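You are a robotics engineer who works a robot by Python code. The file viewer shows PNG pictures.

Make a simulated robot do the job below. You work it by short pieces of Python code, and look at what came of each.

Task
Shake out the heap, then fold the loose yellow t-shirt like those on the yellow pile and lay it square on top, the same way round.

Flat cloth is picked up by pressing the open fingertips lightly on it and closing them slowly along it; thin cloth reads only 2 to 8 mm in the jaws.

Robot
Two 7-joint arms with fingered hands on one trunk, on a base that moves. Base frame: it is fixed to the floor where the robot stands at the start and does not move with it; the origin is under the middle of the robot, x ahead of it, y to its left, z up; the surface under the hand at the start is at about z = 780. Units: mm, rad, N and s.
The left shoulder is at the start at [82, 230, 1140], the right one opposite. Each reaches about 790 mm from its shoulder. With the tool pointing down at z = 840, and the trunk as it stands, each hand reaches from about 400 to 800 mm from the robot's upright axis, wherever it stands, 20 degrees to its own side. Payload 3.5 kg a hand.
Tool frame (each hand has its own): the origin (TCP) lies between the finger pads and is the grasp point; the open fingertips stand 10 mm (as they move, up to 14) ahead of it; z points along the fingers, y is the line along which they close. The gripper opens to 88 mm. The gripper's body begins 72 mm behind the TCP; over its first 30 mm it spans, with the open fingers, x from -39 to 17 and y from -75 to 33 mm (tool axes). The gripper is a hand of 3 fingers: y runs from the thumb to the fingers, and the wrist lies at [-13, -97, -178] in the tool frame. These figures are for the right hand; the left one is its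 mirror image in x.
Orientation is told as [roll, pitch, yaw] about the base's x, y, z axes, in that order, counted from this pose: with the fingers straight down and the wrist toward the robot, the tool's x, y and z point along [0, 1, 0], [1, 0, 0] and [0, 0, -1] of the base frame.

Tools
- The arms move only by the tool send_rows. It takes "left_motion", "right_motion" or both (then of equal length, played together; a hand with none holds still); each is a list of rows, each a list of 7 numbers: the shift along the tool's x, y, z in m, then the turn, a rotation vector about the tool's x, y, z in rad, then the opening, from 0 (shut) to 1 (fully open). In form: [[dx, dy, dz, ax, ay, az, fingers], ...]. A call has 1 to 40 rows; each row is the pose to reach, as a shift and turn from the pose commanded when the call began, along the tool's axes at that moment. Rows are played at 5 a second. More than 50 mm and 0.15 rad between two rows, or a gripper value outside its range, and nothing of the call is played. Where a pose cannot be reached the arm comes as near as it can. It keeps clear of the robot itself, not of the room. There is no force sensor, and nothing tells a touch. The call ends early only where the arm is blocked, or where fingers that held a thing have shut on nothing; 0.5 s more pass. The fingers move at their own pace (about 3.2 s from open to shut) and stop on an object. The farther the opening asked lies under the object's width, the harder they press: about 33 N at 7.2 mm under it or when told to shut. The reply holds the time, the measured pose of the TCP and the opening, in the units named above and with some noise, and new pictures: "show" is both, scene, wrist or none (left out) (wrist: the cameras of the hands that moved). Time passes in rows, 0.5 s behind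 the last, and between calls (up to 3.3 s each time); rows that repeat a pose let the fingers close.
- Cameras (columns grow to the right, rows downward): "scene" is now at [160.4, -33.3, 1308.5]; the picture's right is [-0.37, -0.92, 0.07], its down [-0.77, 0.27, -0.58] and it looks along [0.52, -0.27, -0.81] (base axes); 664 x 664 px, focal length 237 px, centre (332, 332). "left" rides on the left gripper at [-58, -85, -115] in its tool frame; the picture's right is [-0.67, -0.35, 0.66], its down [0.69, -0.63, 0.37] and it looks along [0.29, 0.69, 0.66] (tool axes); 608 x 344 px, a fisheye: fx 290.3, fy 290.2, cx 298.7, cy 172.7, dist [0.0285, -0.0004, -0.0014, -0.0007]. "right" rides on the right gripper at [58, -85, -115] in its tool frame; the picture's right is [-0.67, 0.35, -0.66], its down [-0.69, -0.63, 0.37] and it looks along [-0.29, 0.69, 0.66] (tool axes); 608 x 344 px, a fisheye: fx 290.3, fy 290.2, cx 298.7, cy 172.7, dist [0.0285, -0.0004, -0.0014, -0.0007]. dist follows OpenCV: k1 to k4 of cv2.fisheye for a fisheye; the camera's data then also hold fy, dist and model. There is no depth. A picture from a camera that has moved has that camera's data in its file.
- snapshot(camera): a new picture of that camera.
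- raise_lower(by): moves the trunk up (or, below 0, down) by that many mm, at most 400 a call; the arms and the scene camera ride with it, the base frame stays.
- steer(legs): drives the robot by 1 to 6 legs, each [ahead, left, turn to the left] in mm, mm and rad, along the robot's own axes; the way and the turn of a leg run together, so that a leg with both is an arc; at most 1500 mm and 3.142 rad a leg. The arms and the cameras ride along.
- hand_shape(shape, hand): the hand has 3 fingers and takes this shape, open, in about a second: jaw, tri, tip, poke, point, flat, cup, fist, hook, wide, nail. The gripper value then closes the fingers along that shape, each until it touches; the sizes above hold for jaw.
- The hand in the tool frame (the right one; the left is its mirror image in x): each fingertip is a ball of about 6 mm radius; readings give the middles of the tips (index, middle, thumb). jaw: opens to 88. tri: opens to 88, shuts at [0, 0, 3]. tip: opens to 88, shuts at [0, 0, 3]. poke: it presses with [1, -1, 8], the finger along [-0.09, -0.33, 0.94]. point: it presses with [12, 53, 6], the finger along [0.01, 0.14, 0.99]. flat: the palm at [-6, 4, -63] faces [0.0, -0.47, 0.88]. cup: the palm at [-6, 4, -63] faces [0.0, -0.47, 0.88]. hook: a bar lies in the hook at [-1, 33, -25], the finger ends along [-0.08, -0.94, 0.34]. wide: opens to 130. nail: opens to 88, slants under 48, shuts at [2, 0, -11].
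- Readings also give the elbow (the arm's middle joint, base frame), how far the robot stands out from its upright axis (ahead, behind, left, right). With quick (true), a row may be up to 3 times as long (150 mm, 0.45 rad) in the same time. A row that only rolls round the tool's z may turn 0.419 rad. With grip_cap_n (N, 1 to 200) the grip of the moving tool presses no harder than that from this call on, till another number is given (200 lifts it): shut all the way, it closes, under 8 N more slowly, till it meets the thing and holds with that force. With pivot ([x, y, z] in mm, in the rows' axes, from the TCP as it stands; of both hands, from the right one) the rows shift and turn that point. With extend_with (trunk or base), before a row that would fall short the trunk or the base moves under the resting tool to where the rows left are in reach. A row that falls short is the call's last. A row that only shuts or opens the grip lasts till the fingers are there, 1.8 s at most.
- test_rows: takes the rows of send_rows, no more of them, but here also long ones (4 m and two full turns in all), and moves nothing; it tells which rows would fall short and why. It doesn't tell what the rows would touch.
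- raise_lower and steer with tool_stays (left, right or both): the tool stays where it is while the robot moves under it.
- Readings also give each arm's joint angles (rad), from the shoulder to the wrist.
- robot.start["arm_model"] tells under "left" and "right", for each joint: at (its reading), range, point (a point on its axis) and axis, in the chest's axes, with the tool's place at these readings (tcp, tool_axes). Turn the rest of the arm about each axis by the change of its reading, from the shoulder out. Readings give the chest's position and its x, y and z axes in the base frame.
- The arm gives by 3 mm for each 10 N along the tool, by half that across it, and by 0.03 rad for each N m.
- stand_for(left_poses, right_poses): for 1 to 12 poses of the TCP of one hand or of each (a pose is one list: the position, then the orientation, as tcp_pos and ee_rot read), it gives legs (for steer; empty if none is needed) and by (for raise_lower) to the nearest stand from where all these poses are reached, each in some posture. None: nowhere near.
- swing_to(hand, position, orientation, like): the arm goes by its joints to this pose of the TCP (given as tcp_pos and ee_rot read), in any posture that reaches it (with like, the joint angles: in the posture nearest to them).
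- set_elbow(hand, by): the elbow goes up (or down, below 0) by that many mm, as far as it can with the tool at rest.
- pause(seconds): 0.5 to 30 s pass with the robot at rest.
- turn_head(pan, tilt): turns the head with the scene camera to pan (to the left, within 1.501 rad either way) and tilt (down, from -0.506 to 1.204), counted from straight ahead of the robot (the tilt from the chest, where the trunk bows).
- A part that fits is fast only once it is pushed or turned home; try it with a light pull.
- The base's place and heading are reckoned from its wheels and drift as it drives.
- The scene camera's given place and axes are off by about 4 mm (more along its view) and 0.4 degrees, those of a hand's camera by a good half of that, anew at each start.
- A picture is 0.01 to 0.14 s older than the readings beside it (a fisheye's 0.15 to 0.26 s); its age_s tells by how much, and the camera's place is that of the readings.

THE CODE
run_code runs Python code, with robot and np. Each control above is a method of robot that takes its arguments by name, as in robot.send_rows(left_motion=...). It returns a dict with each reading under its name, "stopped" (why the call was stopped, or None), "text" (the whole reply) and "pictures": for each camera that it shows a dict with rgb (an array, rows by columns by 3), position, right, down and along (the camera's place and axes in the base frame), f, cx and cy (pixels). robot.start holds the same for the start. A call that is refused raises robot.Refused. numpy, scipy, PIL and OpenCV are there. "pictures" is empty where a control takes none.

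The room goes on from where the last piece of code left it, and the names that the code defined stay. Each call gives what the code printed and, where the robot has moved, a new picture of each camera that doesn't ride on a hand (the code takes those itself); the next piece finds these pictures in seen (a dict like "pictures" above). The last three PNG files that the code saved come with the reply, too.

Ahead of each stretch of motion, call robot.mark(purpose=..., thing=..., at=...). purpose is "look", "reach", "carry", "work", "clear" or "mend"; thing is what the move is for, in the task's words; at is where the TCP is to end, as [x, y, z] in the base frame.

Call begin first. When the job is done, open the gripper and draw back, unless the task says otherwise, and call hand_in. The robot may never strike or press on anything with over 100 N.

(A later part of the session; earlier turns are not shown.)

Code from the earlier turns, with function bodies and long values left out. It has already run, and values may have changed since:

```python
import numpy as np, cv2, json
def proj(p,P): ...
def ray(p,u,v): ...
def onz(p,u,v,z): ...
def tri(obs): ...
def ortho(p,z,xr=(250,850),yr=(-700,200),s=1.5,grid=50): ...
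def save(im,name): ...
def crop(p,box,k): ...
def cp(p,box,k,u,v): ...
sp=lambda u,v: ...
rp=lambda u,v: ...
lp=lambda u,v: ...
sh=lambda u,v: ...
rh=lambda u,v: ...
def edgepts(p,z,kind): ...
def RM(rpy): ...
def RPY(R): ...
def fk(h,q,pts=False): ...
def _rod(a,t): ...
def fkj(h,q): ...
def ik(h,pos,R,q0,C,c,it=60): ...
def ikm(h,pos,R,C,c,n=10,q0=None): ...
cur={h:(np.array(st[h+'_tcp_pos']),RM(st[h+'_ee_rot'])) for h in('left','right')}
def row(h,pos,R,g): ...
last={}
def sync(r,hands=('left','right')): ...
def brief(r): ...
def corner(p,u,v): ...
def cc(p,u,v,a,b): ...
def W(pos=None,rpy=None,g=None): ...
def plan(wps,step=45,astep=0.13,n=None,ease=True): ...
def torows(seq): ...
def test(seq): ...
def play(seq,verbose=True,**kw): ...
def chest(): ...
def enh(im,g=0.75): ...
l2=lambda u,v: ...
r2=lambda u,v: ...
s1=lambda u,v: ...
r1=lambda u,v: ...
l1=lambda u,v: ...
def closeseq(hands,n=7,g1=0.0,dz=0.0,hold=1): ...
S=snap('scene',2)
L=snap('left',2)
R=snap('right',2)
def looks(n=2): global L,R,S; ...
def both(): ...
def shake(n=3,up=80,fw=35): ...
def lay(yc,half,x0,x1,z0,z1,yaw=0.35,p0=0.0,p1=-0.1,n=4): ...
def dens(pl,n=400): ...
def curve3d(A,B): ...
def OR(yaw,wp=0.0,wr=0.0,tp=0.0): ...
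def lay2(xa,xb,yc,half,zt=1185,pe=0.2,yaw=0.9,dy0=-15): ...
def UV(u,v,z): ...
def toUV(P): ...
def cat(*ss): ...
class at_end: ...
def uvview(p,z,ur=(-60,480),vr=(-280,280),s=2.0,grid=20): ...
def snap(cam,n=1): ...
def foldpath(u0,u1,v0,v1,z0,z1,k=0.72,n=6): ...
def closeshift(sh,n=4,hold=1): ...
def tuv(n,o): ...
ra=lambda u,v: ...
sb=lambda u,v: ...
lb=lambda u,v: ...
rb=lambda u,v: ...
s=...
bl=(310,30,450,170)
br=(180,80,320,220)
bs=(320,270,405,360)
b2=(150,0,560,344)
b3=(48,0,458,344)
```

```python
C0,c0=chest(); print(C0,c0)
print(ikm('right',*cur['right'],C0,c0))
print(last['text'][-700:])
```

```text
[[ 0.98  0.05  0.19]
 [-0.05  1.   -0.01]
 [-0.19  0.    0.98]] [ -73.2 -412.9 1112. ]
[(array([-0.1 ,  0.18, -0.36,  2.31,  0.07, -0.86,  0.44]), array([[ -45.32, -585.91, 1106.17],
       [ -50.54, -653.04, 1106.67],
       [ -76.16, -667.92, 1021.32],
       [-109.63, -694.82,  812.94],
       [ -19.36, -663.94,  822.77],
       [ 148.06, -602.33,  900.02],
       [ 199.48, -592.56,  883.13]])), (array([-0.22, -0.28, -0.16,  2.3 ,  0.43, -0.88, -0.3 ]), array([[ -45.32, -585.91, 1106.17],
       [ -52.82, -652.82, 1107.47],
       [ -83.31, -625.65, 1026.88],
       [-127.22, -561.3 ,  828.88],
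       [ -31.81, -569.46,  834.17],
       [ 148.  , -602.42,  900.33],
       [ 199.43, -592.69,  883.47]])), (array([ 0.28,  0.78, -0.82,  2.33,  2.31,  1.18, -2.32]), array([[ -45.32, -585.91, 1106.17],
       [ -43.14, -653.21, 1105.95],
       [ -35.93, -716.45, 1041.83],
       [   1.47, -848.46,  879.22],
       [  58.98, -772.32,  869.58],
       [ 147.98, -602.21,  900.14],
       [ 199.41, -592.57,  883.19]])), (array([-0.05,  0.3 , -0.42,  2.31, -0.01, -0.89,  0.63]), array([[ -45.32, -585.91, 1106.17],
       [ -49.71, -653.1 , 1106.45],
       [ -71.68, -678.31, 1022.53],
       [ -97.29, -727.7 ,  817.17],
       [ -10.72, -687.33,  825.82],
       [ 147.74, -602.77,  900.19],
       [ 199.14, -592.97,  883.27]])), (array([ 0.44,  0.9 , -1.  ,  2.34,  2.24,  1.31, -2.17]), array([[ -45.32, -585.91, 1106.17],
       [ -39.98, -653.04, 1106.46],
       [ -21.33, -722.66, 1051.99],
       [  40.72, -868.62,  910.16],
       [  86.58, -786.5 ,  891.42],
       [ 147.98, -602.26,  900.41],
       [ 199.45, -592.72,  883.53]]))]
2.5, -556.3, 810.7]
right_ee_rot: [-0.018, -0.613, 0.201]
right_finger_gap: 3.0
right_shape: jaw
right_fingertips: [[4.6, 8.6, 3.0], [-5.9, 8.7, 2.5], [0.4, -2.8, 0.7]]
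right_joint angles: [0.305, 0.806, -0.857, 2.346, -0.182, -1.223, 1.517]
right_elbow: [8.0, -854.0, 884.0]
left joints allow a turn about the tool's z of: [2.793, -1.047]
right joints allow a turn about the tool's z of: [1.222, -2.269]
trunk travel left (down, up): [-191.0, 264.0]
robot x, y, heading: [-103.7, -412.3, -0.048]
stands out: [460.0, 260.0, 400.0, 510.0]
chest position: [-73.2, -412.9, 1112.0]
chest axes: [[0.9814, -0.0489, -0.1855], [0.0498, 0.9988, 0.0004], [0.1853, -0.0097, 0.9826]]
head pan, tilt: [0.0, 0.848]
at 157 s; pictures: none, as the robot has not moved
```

```python
robot.mark(purpose='clear',thing='yellow t-shirt',at=UV(6,70,852).tolist())
s1=plan({'left':[W(UV(24,77,814),OR(-0.25,-0.6,-0.13),0.3)],'right':[W(UV(18,-62,815),OR(0.25,-0.6,0.13),0.3)]},n=4)
with at_end(s1):
    s2=plan({'left':[W(UV(4,80,828),OR(-0.22,-0.58,-0.13),0.42),W(UV(-2,74,858),OR(-0.05,-0.4,-0.13),0.55),W(UV(8,66,858),OR(0.15,-0.25,-0.1),0.6)],
             'right':[W(UV(0,-66,829),OR(0.27,-0.55,0.13),0.42),W(UV(0,-74,860),OR(0.6,-0.3,0.18),0.55),W(UV(24,-76,860),OR(1.3,0,0,-0.25),0.6)]},step=25,astep=0.14)
s=cat(s1,s2)
if test(s):
    play(s)
    looks(4)
    save(enh(uvview(S,805,(-60,260),(-140,140),3.2)),'a.png')
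    save(np.vstack([enh(crop(L,(100,0,608,344),2)),enh(crop(R,(0,0,508,344),2))]),'b.png')
```

```text
TEST 15 rows: every row is in reach
left fingertips at the last pose, as now bent (base frame): [[330.0, -432.0, 857.0], [306.0, -421.0, 859.0], [319.0, -429.0, 860.0]]
right fingertips at the last pose, as now bent (base frame): [[327.0, -561.0, 859.0], [338.0, -565.0, 859.0], [329.0, -574.0, 858.0]]
t 161.4 stopped None
left [316.1, -428.3, 858.0] [-0.136, -0.232, 0.161] gap 53.3 elbow [110.0, -194.0, 831.9] q [ 0.57  0.08 -0.84  2.2   0.45 -2.41  1.94]
right [329.4, -571.5, 859.9] [-0.003, -0.251, 1.283] gap 51.9 elbow [124.0, -913.0, 1107.0] q [ 1.21  1.36 -1.32  2.08  2.1  -0.51 -0.61]
left err [0.05 0.12 0.  ]
right err [-0.51 -0.86 -0.1 ]
at 161 s; pictures: scene, a.png, b.png
```

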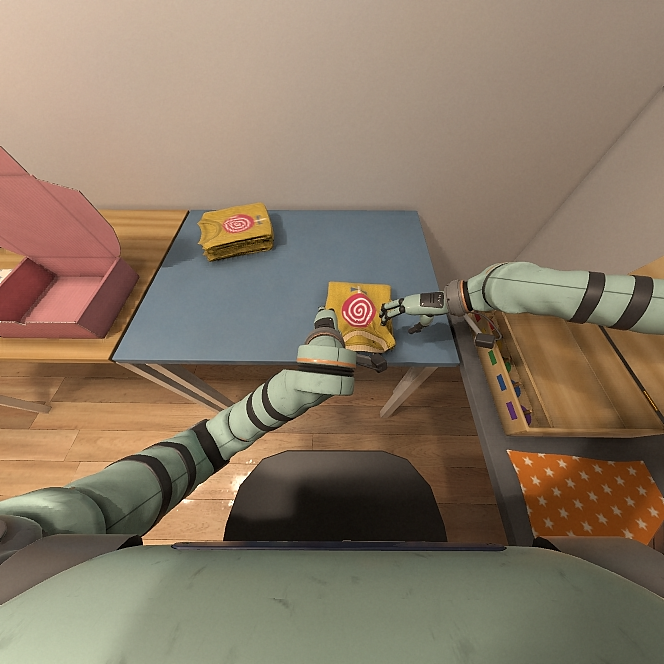

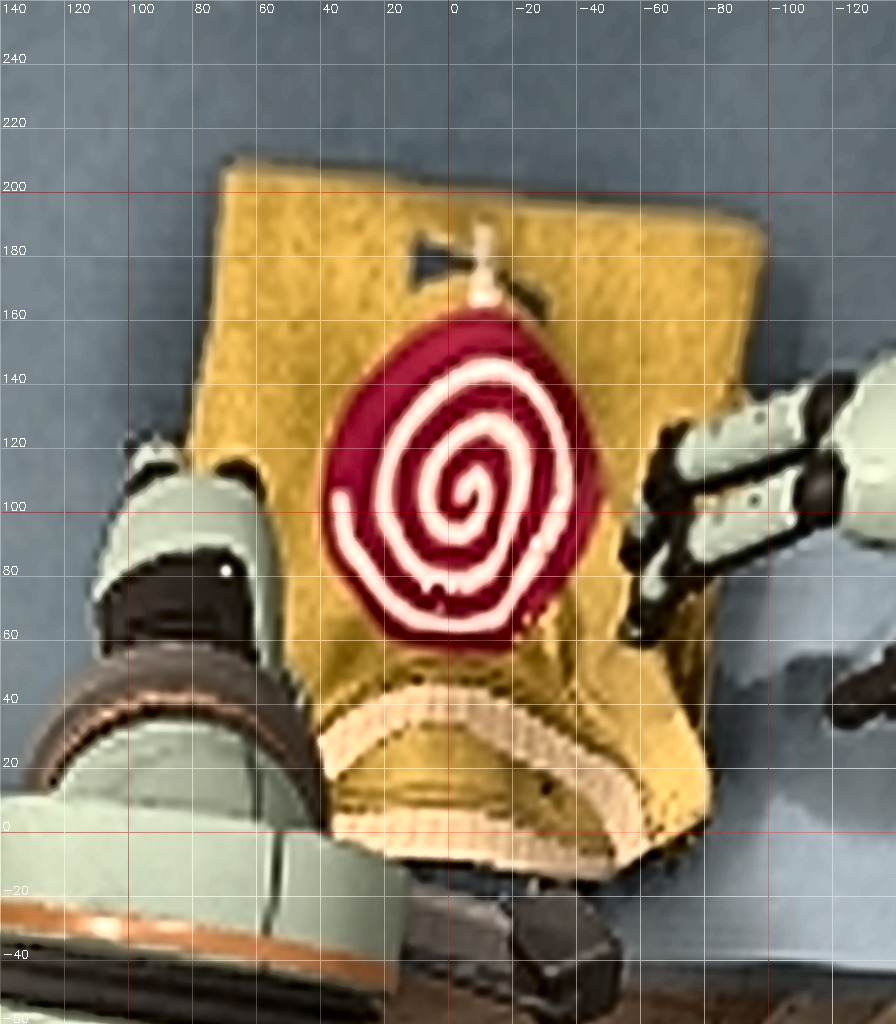

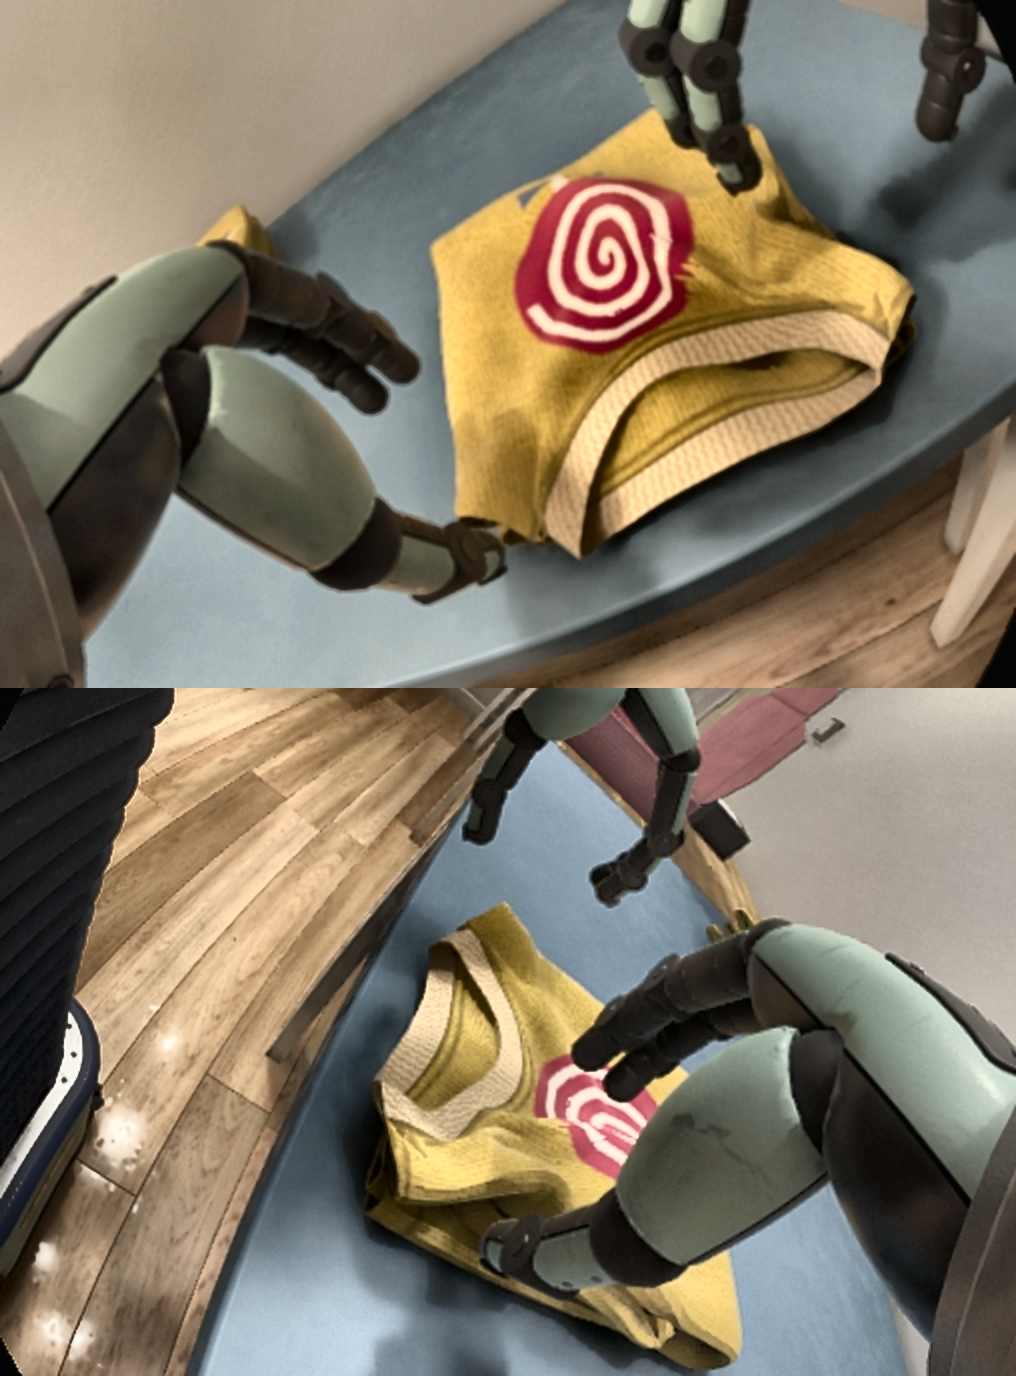

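```python
bl=(290,30,590,310); br=(160,90,400,344); bs=(320,270,410,365)
save(enh(crop(L,bl,3.8)),'a.png'); save(enh(crop(R,br,4.4)),'b.png'); save(enh(crop(S,bs,11)),'c.png')
```

```text
at 161 s; pictures: a.png, b.png, c.png
```

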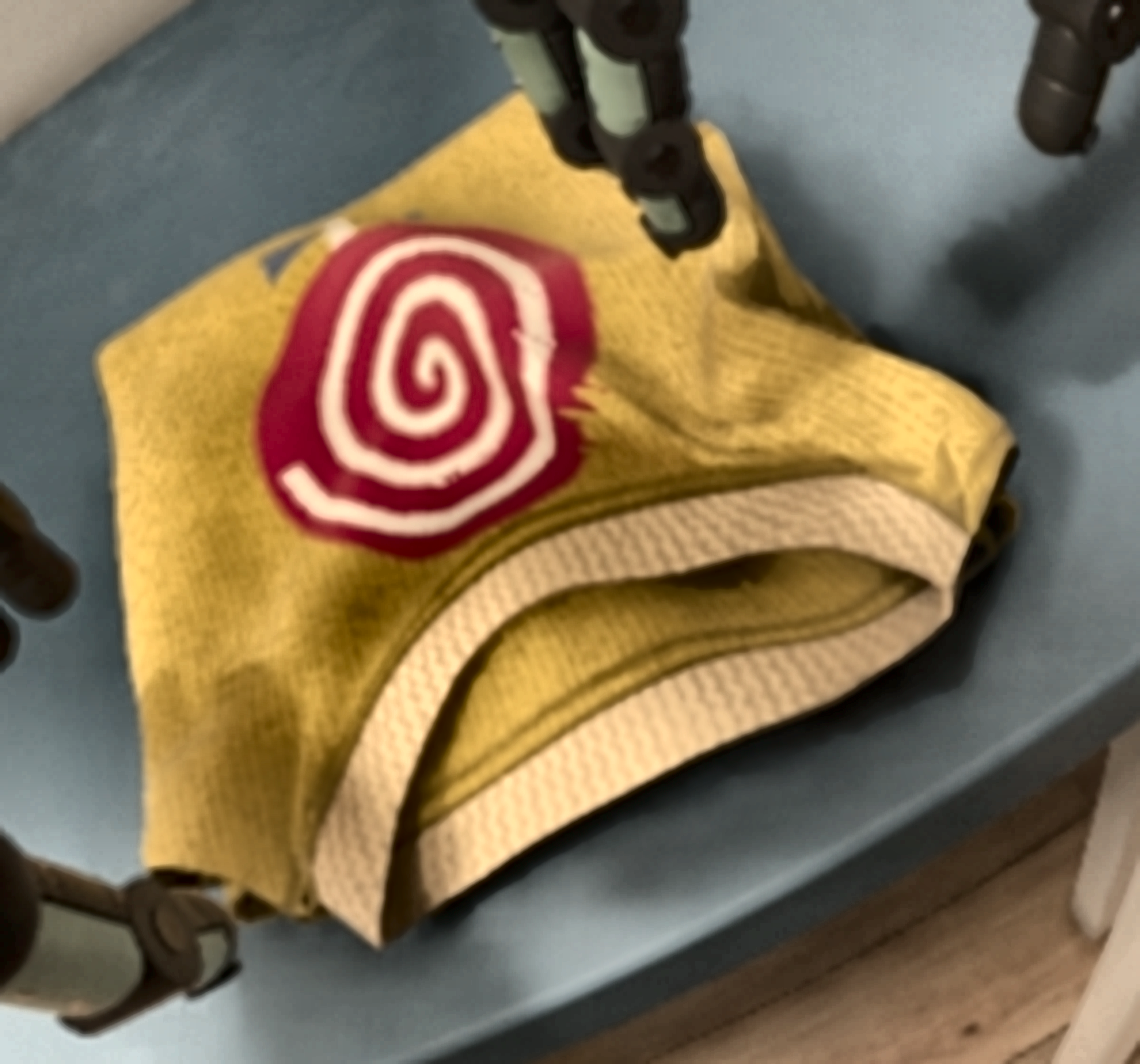

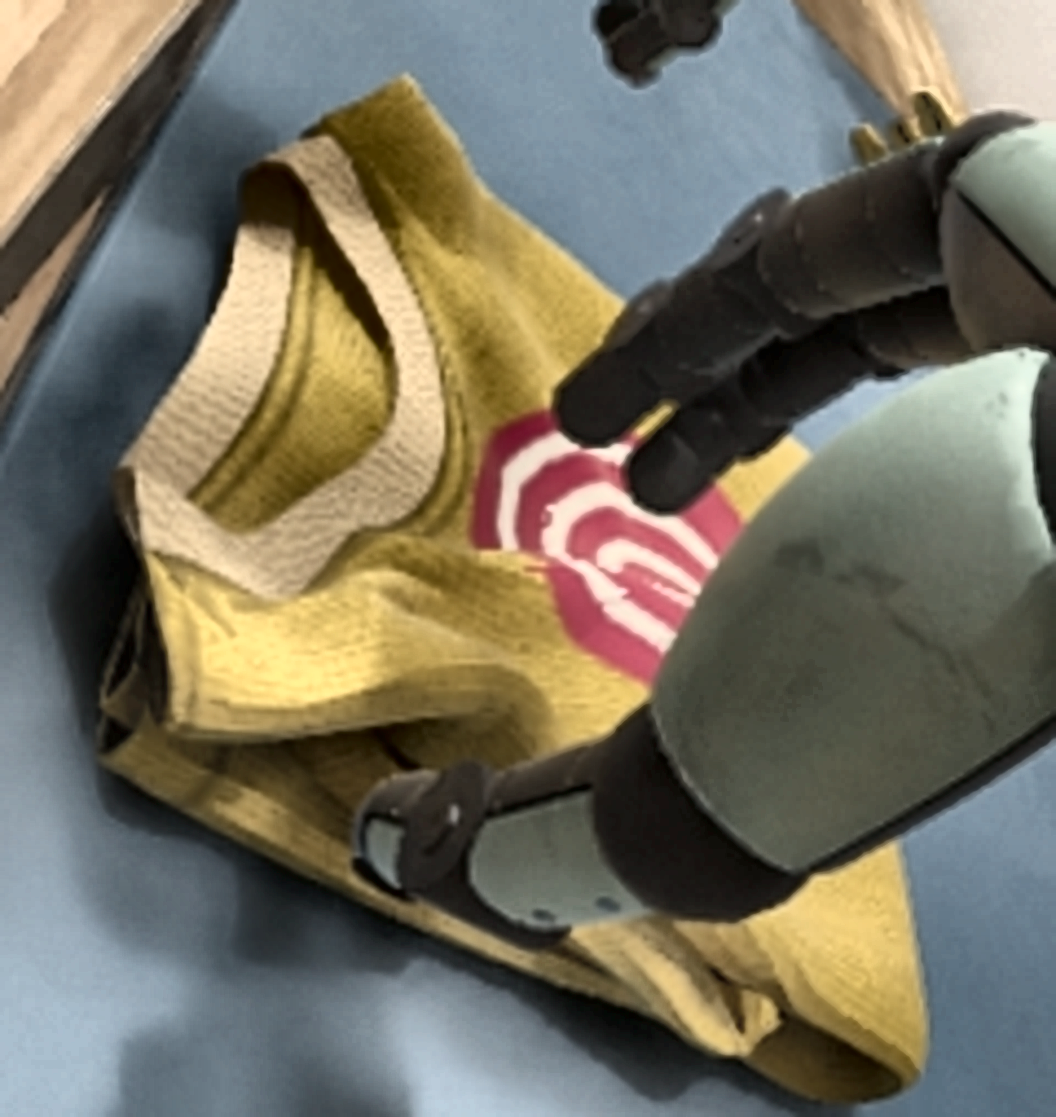

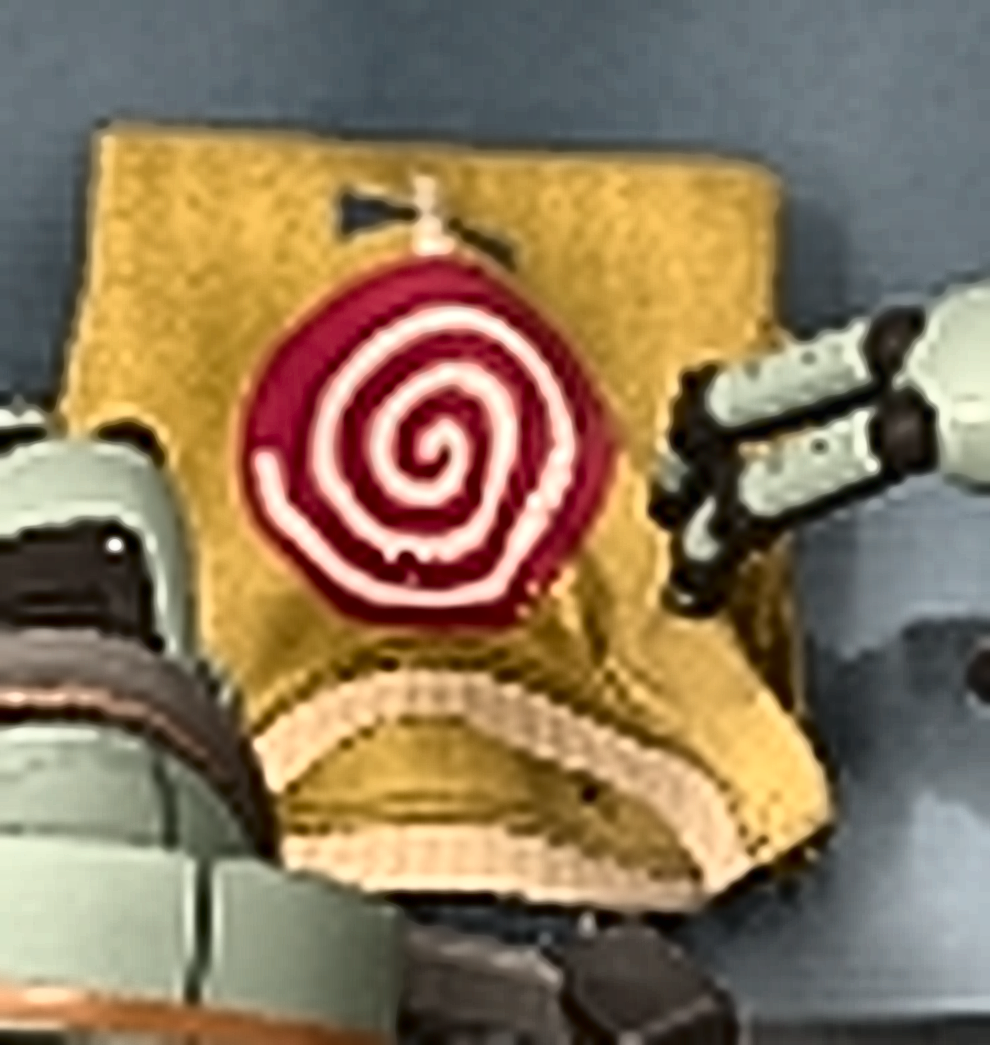

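```python
l=lambda u,v:cp(L,bl,3.8,u,v); r_=lambda u,v:cp(R,br,4.4,u,v); s_=lambda u,v:cp(S,bs,11,u,v)
tuv('shoulder L',[l(147,868),r_(408,75)])
tuv('collar L tip',[l(380,945),r_(262,163)])
tuv('collar L base',[l(318,890),r_(325,137)])
tuv('collar R tip',[l(950,592),r_(130,468),s_(712,895)])
tuv('collar R base',[l(968,538),r_(145,548),s_(752,868)])
tuv('shoulder R',[l(1013,445),r_(175,725),s_(830,812)])
tuv('hem R',[l(1018,515),r_(100,752)])
tuv('spiral',[l(432,345),r_(640,555),s_(445,428)])
tuv('spiral end',[l(290,475),s_(265,458)])
tuv('fold L',[l(100,358),s_(103,128)])
tuv('fold R',[r_(922,1070),s_(780,178)])
tuv('sleeve R',[l(708,125),r_(742,1050)])
for uv in [(100,760),(200,812),(300,868),(400,915),(600,1003),(700,1045),(800,1085),(880,1095)]:
    p,u,v=r_(*uv); print(uv, np.round(toUV(onz(p,u,v,785)),1))
for uv in [(245,922),(300,918)]:
    p,u,v=l(*uv); print(uv, np.round(toUV(onz(p,u,v,786)),1))
```

```text
shoulder L [11.96 78.75] 820 [array([0.4, 0.6]), array([ 0.5, -0. ])]
collar L tip [-5.39 52.01] 796 [array([-0.7, -1. ]), array([-0.8, -0.1])]
collar L base [ 1.56 55.29] 809 [array([-0.4, -0.6]), array([-0.4, -0. ])]
collar R tip [-14.7  -51.23] 812 [array([1.1, 0.4]), array([0.8, 0.1]), array([-0.2,  0. ])]
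collar R base [ -7.87 -60.61] 810 [array([ 1.7, -0.1]), array([1.2, 0.3]), array([-0.4,  0.1])]
shoulder R [  6.01 -80.96] 804 [array([-0. , -1.8]), array([1.6, 0.7]), array([-0.3,  0.8])]
hem R [  3.11 -80.04] 786 [array([1.1, 1.2]), array([1.7, 0.1])]
spiral [96.75 -6.91] 816 [array([-1.7,  1.9]), array([6.6, 1.7]), array([0.3, 2.2])]
spiral end [107.44  33.72] 801 [array([ 0.1, -0.2]), array([-0.1,  0. ])]
fold L [208.45  70.34] 804 [array([ 0.6, -1.4]), array([-0.6,  0.4])]
fold R [180.11 -97.  ] 811 [array([0.8, 0.3]), array([-0.2,  0.3])]
sleeve R [126.8 -99.2] 803 [array([-0.1, -0.2]), array([-0.2,  0. ])]
(100, 760) [  2.7 -81. ]
(200, 812) [ 20.7 -82.1]
(300, 868) [ 40.  -84.3]
(400, 915) [ 60.6 -85.7]
(600, 1003) [108.3 -89.4]
(700, 1045) [136.9 -92. ]
(800, 1085) [170.1 -95.3]
(880, 1095) [202.1 -93.1]
(245, 922) [16.5 78.8]
(300, 918) [11.8 67.8]
at 161 s; pictures: none, as the robot has not moved
```

```python
robot.mark(purpose='reach',thing='yellow t-shirt',at=UV(26,-71,795).tolist())
RR=OR(1.3,0,0,-0.11); RL=OR(0.08,-0.11,0)
s1=plan({'left':[W(UV(14,62,848),OR(0.1,-0.16,-0.04),0.43),W(UV(16,60,842),RL,0.43)],
         'right':[W(UV(26,-72,822),RR,0.43),W(UV(26,-71,795),RR,0.43)]},step=16)
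if test(s1):
    play(s1)
    print([x for x in last['text'].split('\n') if 'fingertips' in x])
    looks(3)
    save(np.vstack([enh(crop(L,(100,0,608,344),2)),enh(crop(R,(0,0,508,344),2))]),'b.png')
```

```text
TEST 5 rows: every row is in reach
left fingertips at the last pose, as now bent (base frame): [[356.0, -437.0, 842.0], [355.0, -423.0, 843.0], [292.0, -436.0, 836.0]]
right fingertips at the last pose, as now bent (base frame): [[336.0, -534.0, 795.0], [349.0, -538.0, 795.0], [322.0, -597.0, 789.0]]
t 162.8 stopped None
left [323.4, -434.1, 842.1] [-0.007, -0.11, 0.068] gap 35.8 elbow [115.0, -215.9, 837.0] q [ 0.6   0.02 -0.76  2.08  0.59 -2.48  1.84]
right [331.5, -565.8, 796.3] [0.0, -0.11, 1.283] gap 38.3 elbow [158.0, -889.0, 1091.0] q [ 1.28  1.22 -1.51  1.98  1.82 -0.49 -0.39]
left err [-0.56  0.44  0.1 ]
right err [-0.49 -0.13  1.3 ]
['left_fingertips: [[-4.7, 23.8, 4.4], [9.8, 24.7, 3.3], [-0.3, -25.1, 1.9]]', 'right_fingertips: [[4.9, 24.2, 2.5], [-8.5, 24.8, 3.6], [0.1, -25.8, 2.5]]']
at 163 s; pictures: scene, b.png
```

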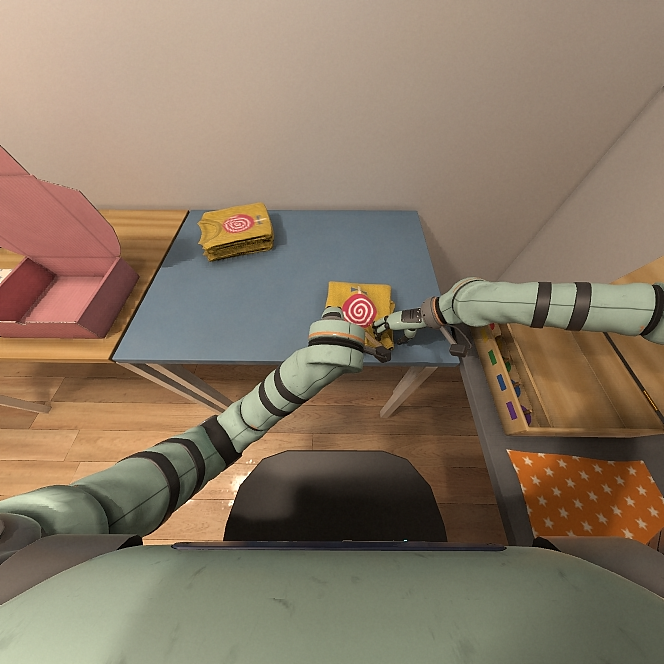

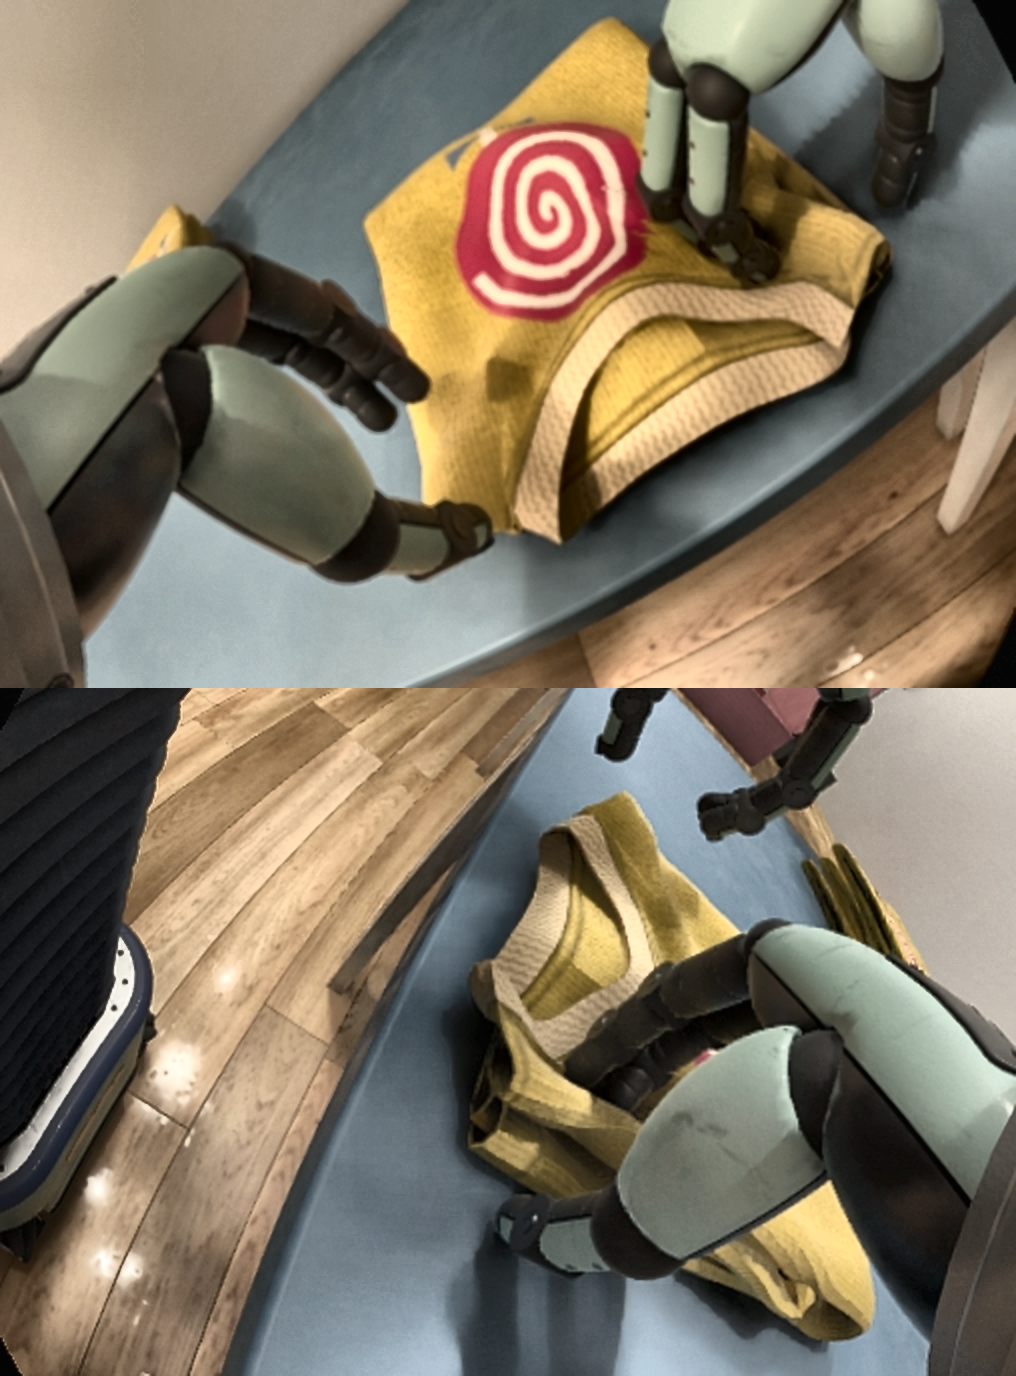

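```python
s1=plan({'right':[W(UV(26,-71,793.5),RR,0.43)]},n=1)
with at_end(s1):
    s2=closeseq(['right'],n=6)
play(cat(s1,s2))
print([x for x in last['text'].split('\n') if 'fingertips' in x])
looks(3)
bl=(290,30,590,310); br=(160,40,420,344)
save(enh(crop(L,bl,3.6)),'a.png'); save(enh(crop(R,br,3.8)),'b.png')
```

```text
t 165.5 stopped None
left [323.3, -434.3, 842.5] [-0.009, -0.11, 0.068] gap 36.6 elbow [115.0, -215.9, 837.0] q [ 0.6   0.01 -0.76  2.08  0.59 -2.48  1.84]
right [332.2, -565.7, 796.2] [-0.002, -0.112, 1.283] gap 10.7 elbow [158.0, -889.0, 1091.0] q [ 1.28  1.22 -1.51  1.98  1.83 -0.49 -0.4 ]
right err [ 0.21 -0.03  2.7 ]
['left_fingertips: [[-4.9, 24.6, 2.3], [9.8, 24.7, 3.3], [0.3, -25.7, 2.3]]', 'right_fingertips: [[5.6, 10.2, 1.9], [-9.0, 10.8, 0.8], [1.8, -2.3, -1.7]]']
at 166 s; pictures: scene, a.png, b.png
```

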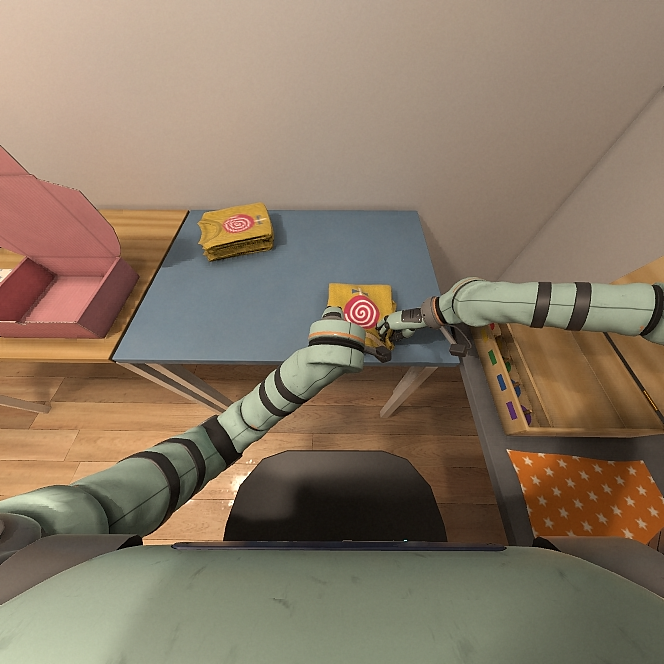

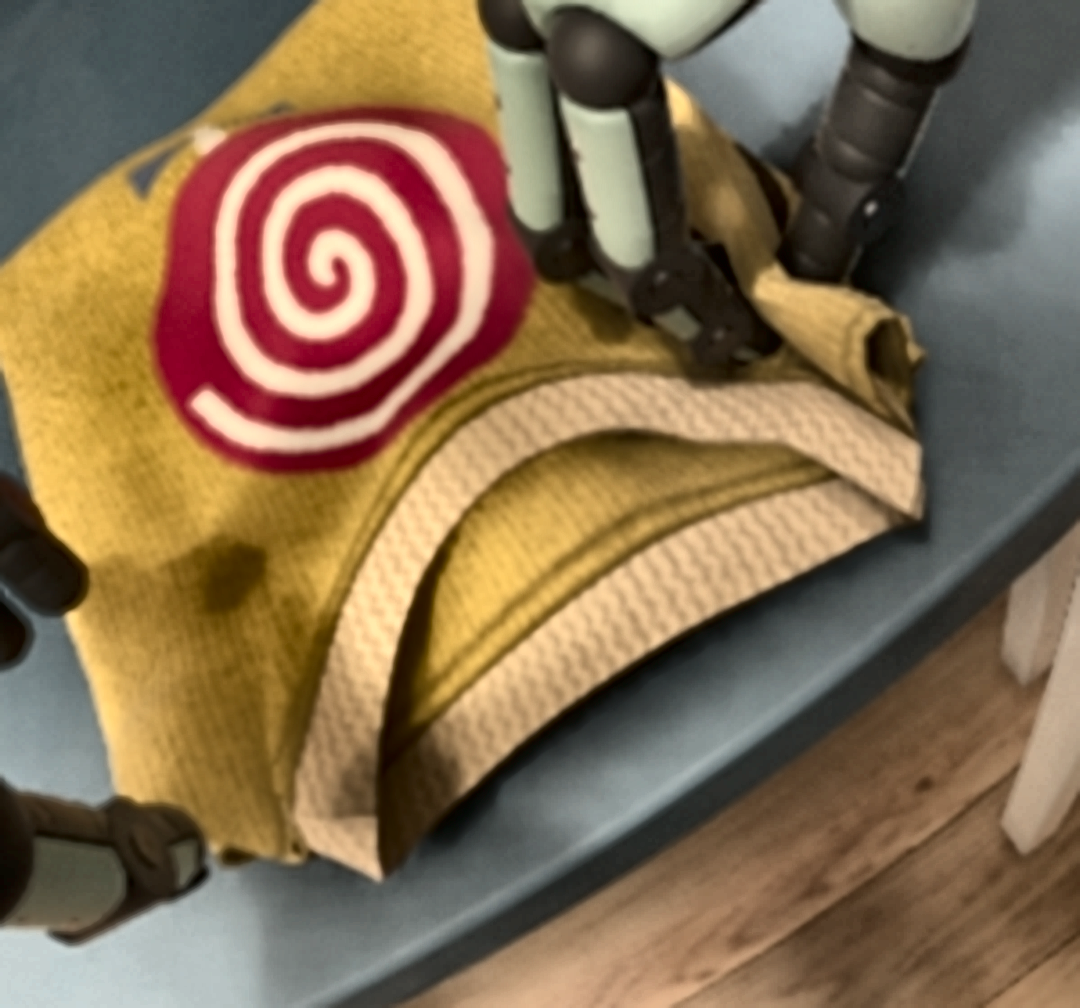

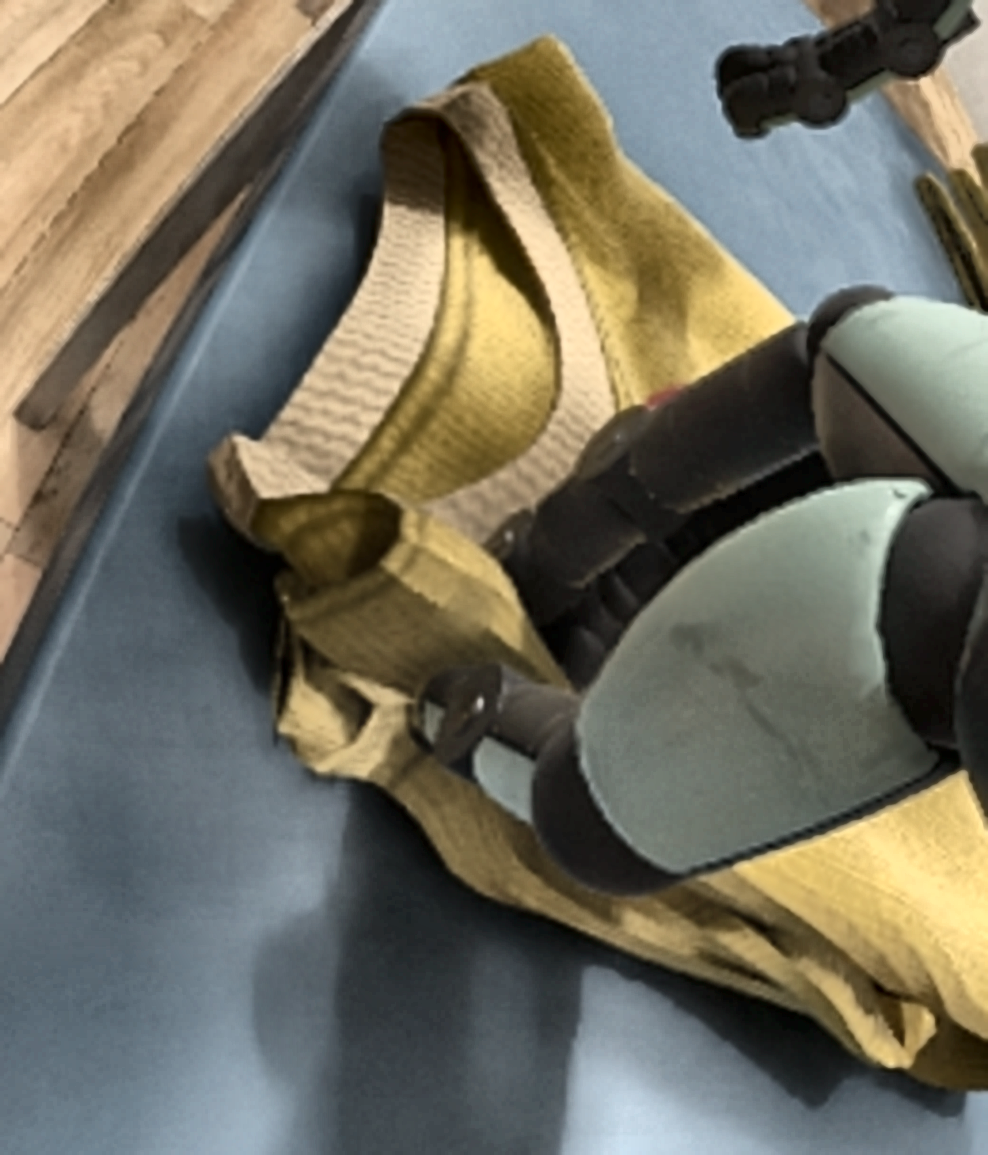

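```python
l=lambda u,v:cp(L,bl,3.6,u,v); r_=lambda u,v:cp(R,br,3.8,u,v)
tuv('collar L tip',[l(380,877),r_(400,113)])
tuv('collar L base',[l(297,825),r_(478,82)])
for uv,z in [((225,865),786),((295,862),786),((110,770),812),((65,610),806),((30,490),803)]:
    p,u,v=l(*uv); print(uv, np.round(toUV(onz(p,u,v,z)),1))
for z in (812,816,820):
    p,u,v=r_(553,38); print('shoulder', z, np.round(toUV(onz(p,u,v,z)),1))
tuv('hem R',[l(925,352),r_(310,770)])
```

```text
collar L tip [-12.79  44.66] 796 [array([-0.4, -0.6]), array([-0.5, -0.2])]
collar L base [-4.97 48.03] 811 [array([0.2, 0.4]), array([0.4, 0.1])]
(225, 865) [ 9.9 74.2]
(295, 862) [ 2.3 60.9]
(110, 770) [24.7 75.7]
(65, 610) [70.3 77.4]
(30, 490) [113.5  77.6]
shoulder 812 [10.  90.8]
shoulder 816 [ 7. 80.]
shoulder 820 [ 4.1 69.2]
hem R [  8.55 -82.72] 779 [array([-2.8, -3.6]), array([-5.2, -1.5])]
at 166 s; pictures: none, as the robot has not moved
```

```python
robot.mark(purpose='reach',thing='yellow t-shirt',at=UV(15,62,793).tolist())
RL=OR(0.05,-0.18,0)
s1=plan({'left':[W(UV(13,62,818),RL,0.43),W(UV(15,62,793.3),RL,0.43)]},step=14)
if test(s1):
    play(s1)
    print([x for x in last['text'].split('\n') if 'fingertips' in x])
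    looks(3)
    save(enh(crop(L,(200,30,560,330),3)),'a.png'); save(enh(crop(R,(160,0,420,304),3.8)),'b.png')
```

```text
TEST 4 rows: every row is in reach
left fingertips at the last pose, as now bent (base frame): [[348.0, -436.0, 795.0], [347.0, -422.0, 795.0], [298.0, -433.0, 786.0]]
t 166.6 stopped None
left [322.7, -431.7, 794.3] [-0.009, -0.185, 0.038] gap 36.8 elbow [128.0, -166.0, 840.0] q [ 0.62  0.2  -0.94  2.04  0.48 -2.24  1.91]
right [331.9, -565.6, 796.5] [-0.002, -0.112, 1.283] gap 9.2 elbow [158.0, -889.0, 1091.0] q [ 1.28  1.22 -1.51  1.98  1.83 -0.49 -0.4 ]
left err [-0.29  0.82  1.  ]
['left_fingertips: [[-4.9, 24.6, 2.3], [9.8, 24.7, 3.3], [0.3, -25.7, 2.3]]', 'right_fingertips: [[5.2, 10.5, 3.0], [-8.6, 10.0, 1.2], [1.8, -2.3, -1.7]]']
at 167 s; pictures: scene, a.png, b.png
```

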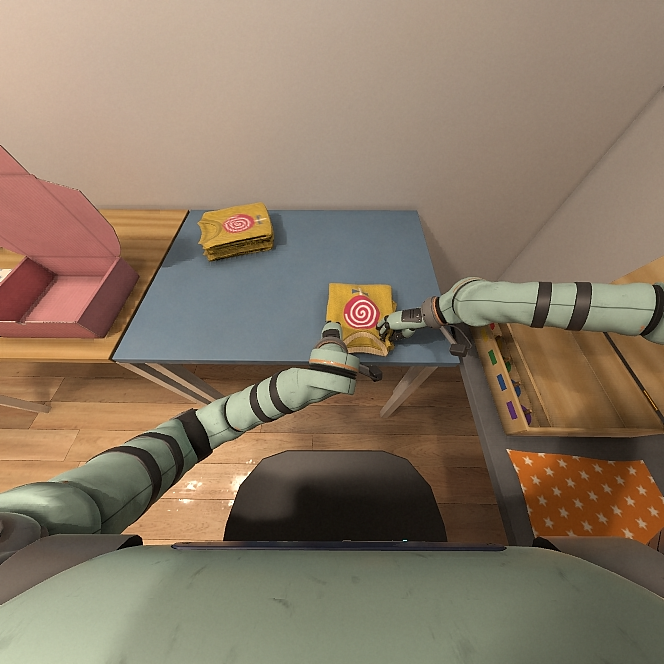

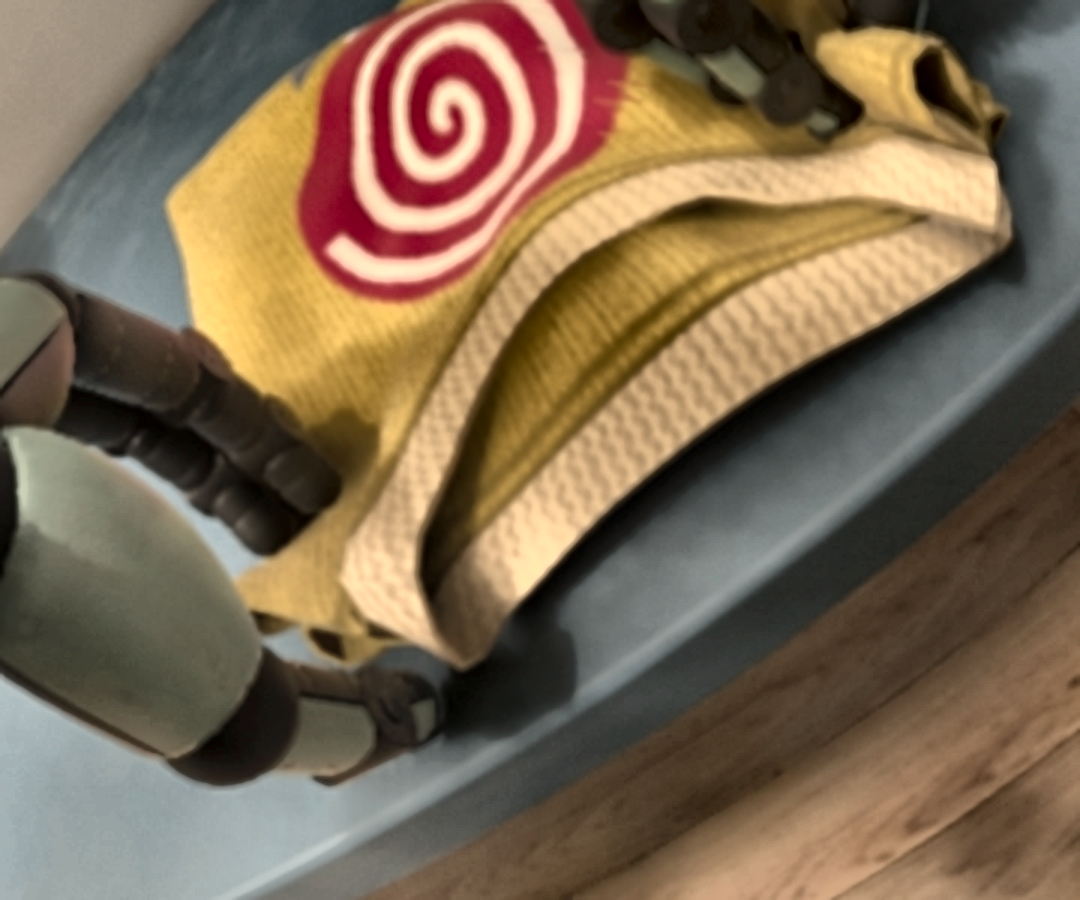

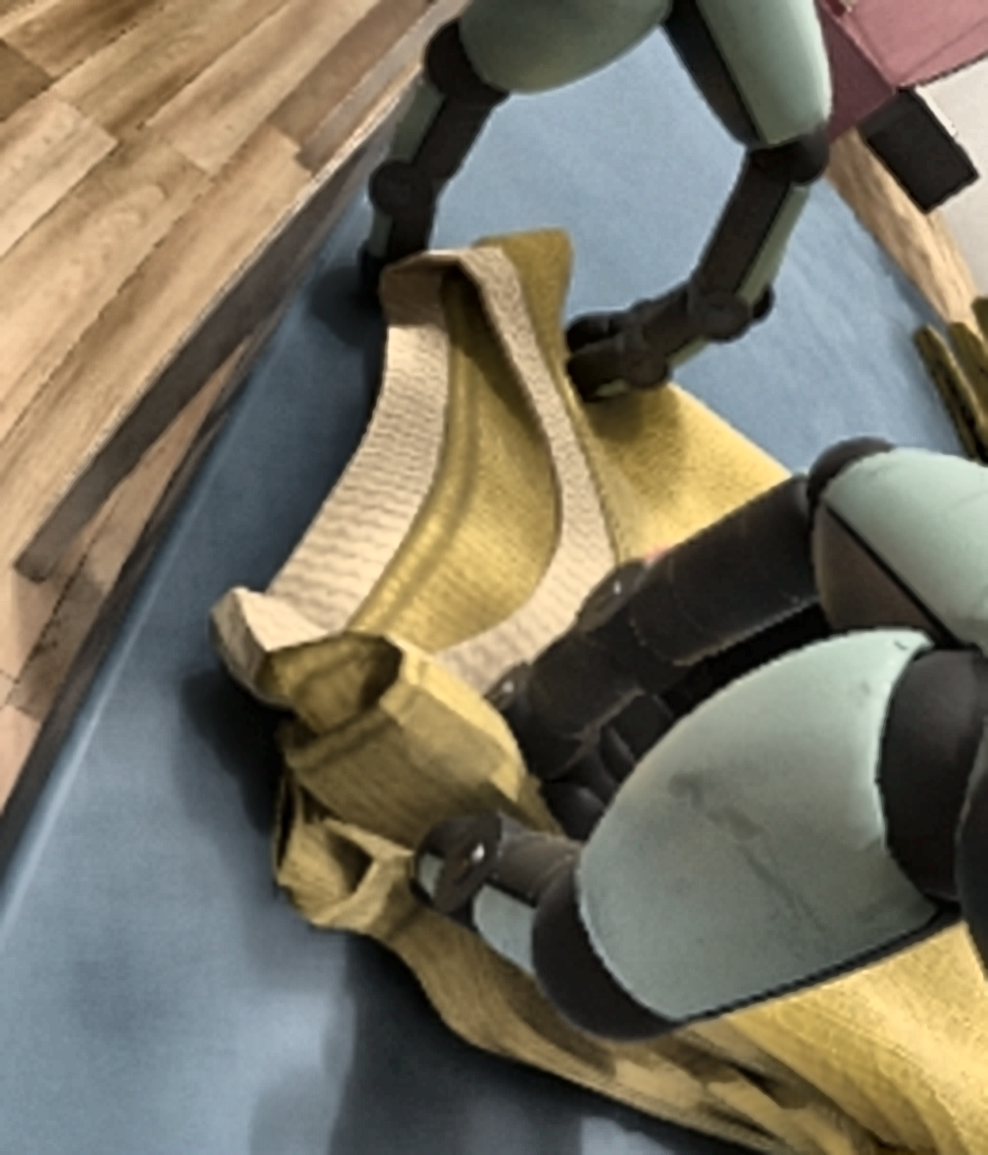

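```python
play(closeseq(['left'],n=6))
print([x for x in last['text'].split('\n') if 'fingertips' in x])
looks(3)
save(enh(crop(L,(200,30,560,330),3)),'a.png'); save(enh(crop(R,(160,0,420,304),3.8)),'b.png')
```

```text
t 168.9 stopped None
left [322.3, -431.8, 794.4] [-0.011, -0.183, 0.038] gap 8.9 elbow [127.0, -166.0, 840.0] q [ 0.62  0.2  -0.94  2.05  0.48 -2.23  1.91]
right [331.9, -565.6, 796.4] [-0.002, -0.112, 1.283] gap 9.1 elbow [158.0, -889.0, 1091.0] q [ 1.28  1.22 -1.51  1.98  1.83 -0.49 -0.4 ]
left err [-0.69  0.72  1.1 ]
['left_fingertips: [[-5.7, 12.0, 2.9], [7.7, 8.7, 1.0], [-2.5, -2.8, -0.2]]', 'right_fingertips: [[5.2, 10.5, 3.0], [-8.6, 10.0, 1.2], [1.8, -2.3, -1.7]]']
at 169 s; pictures: scene, a.png, b.png
```

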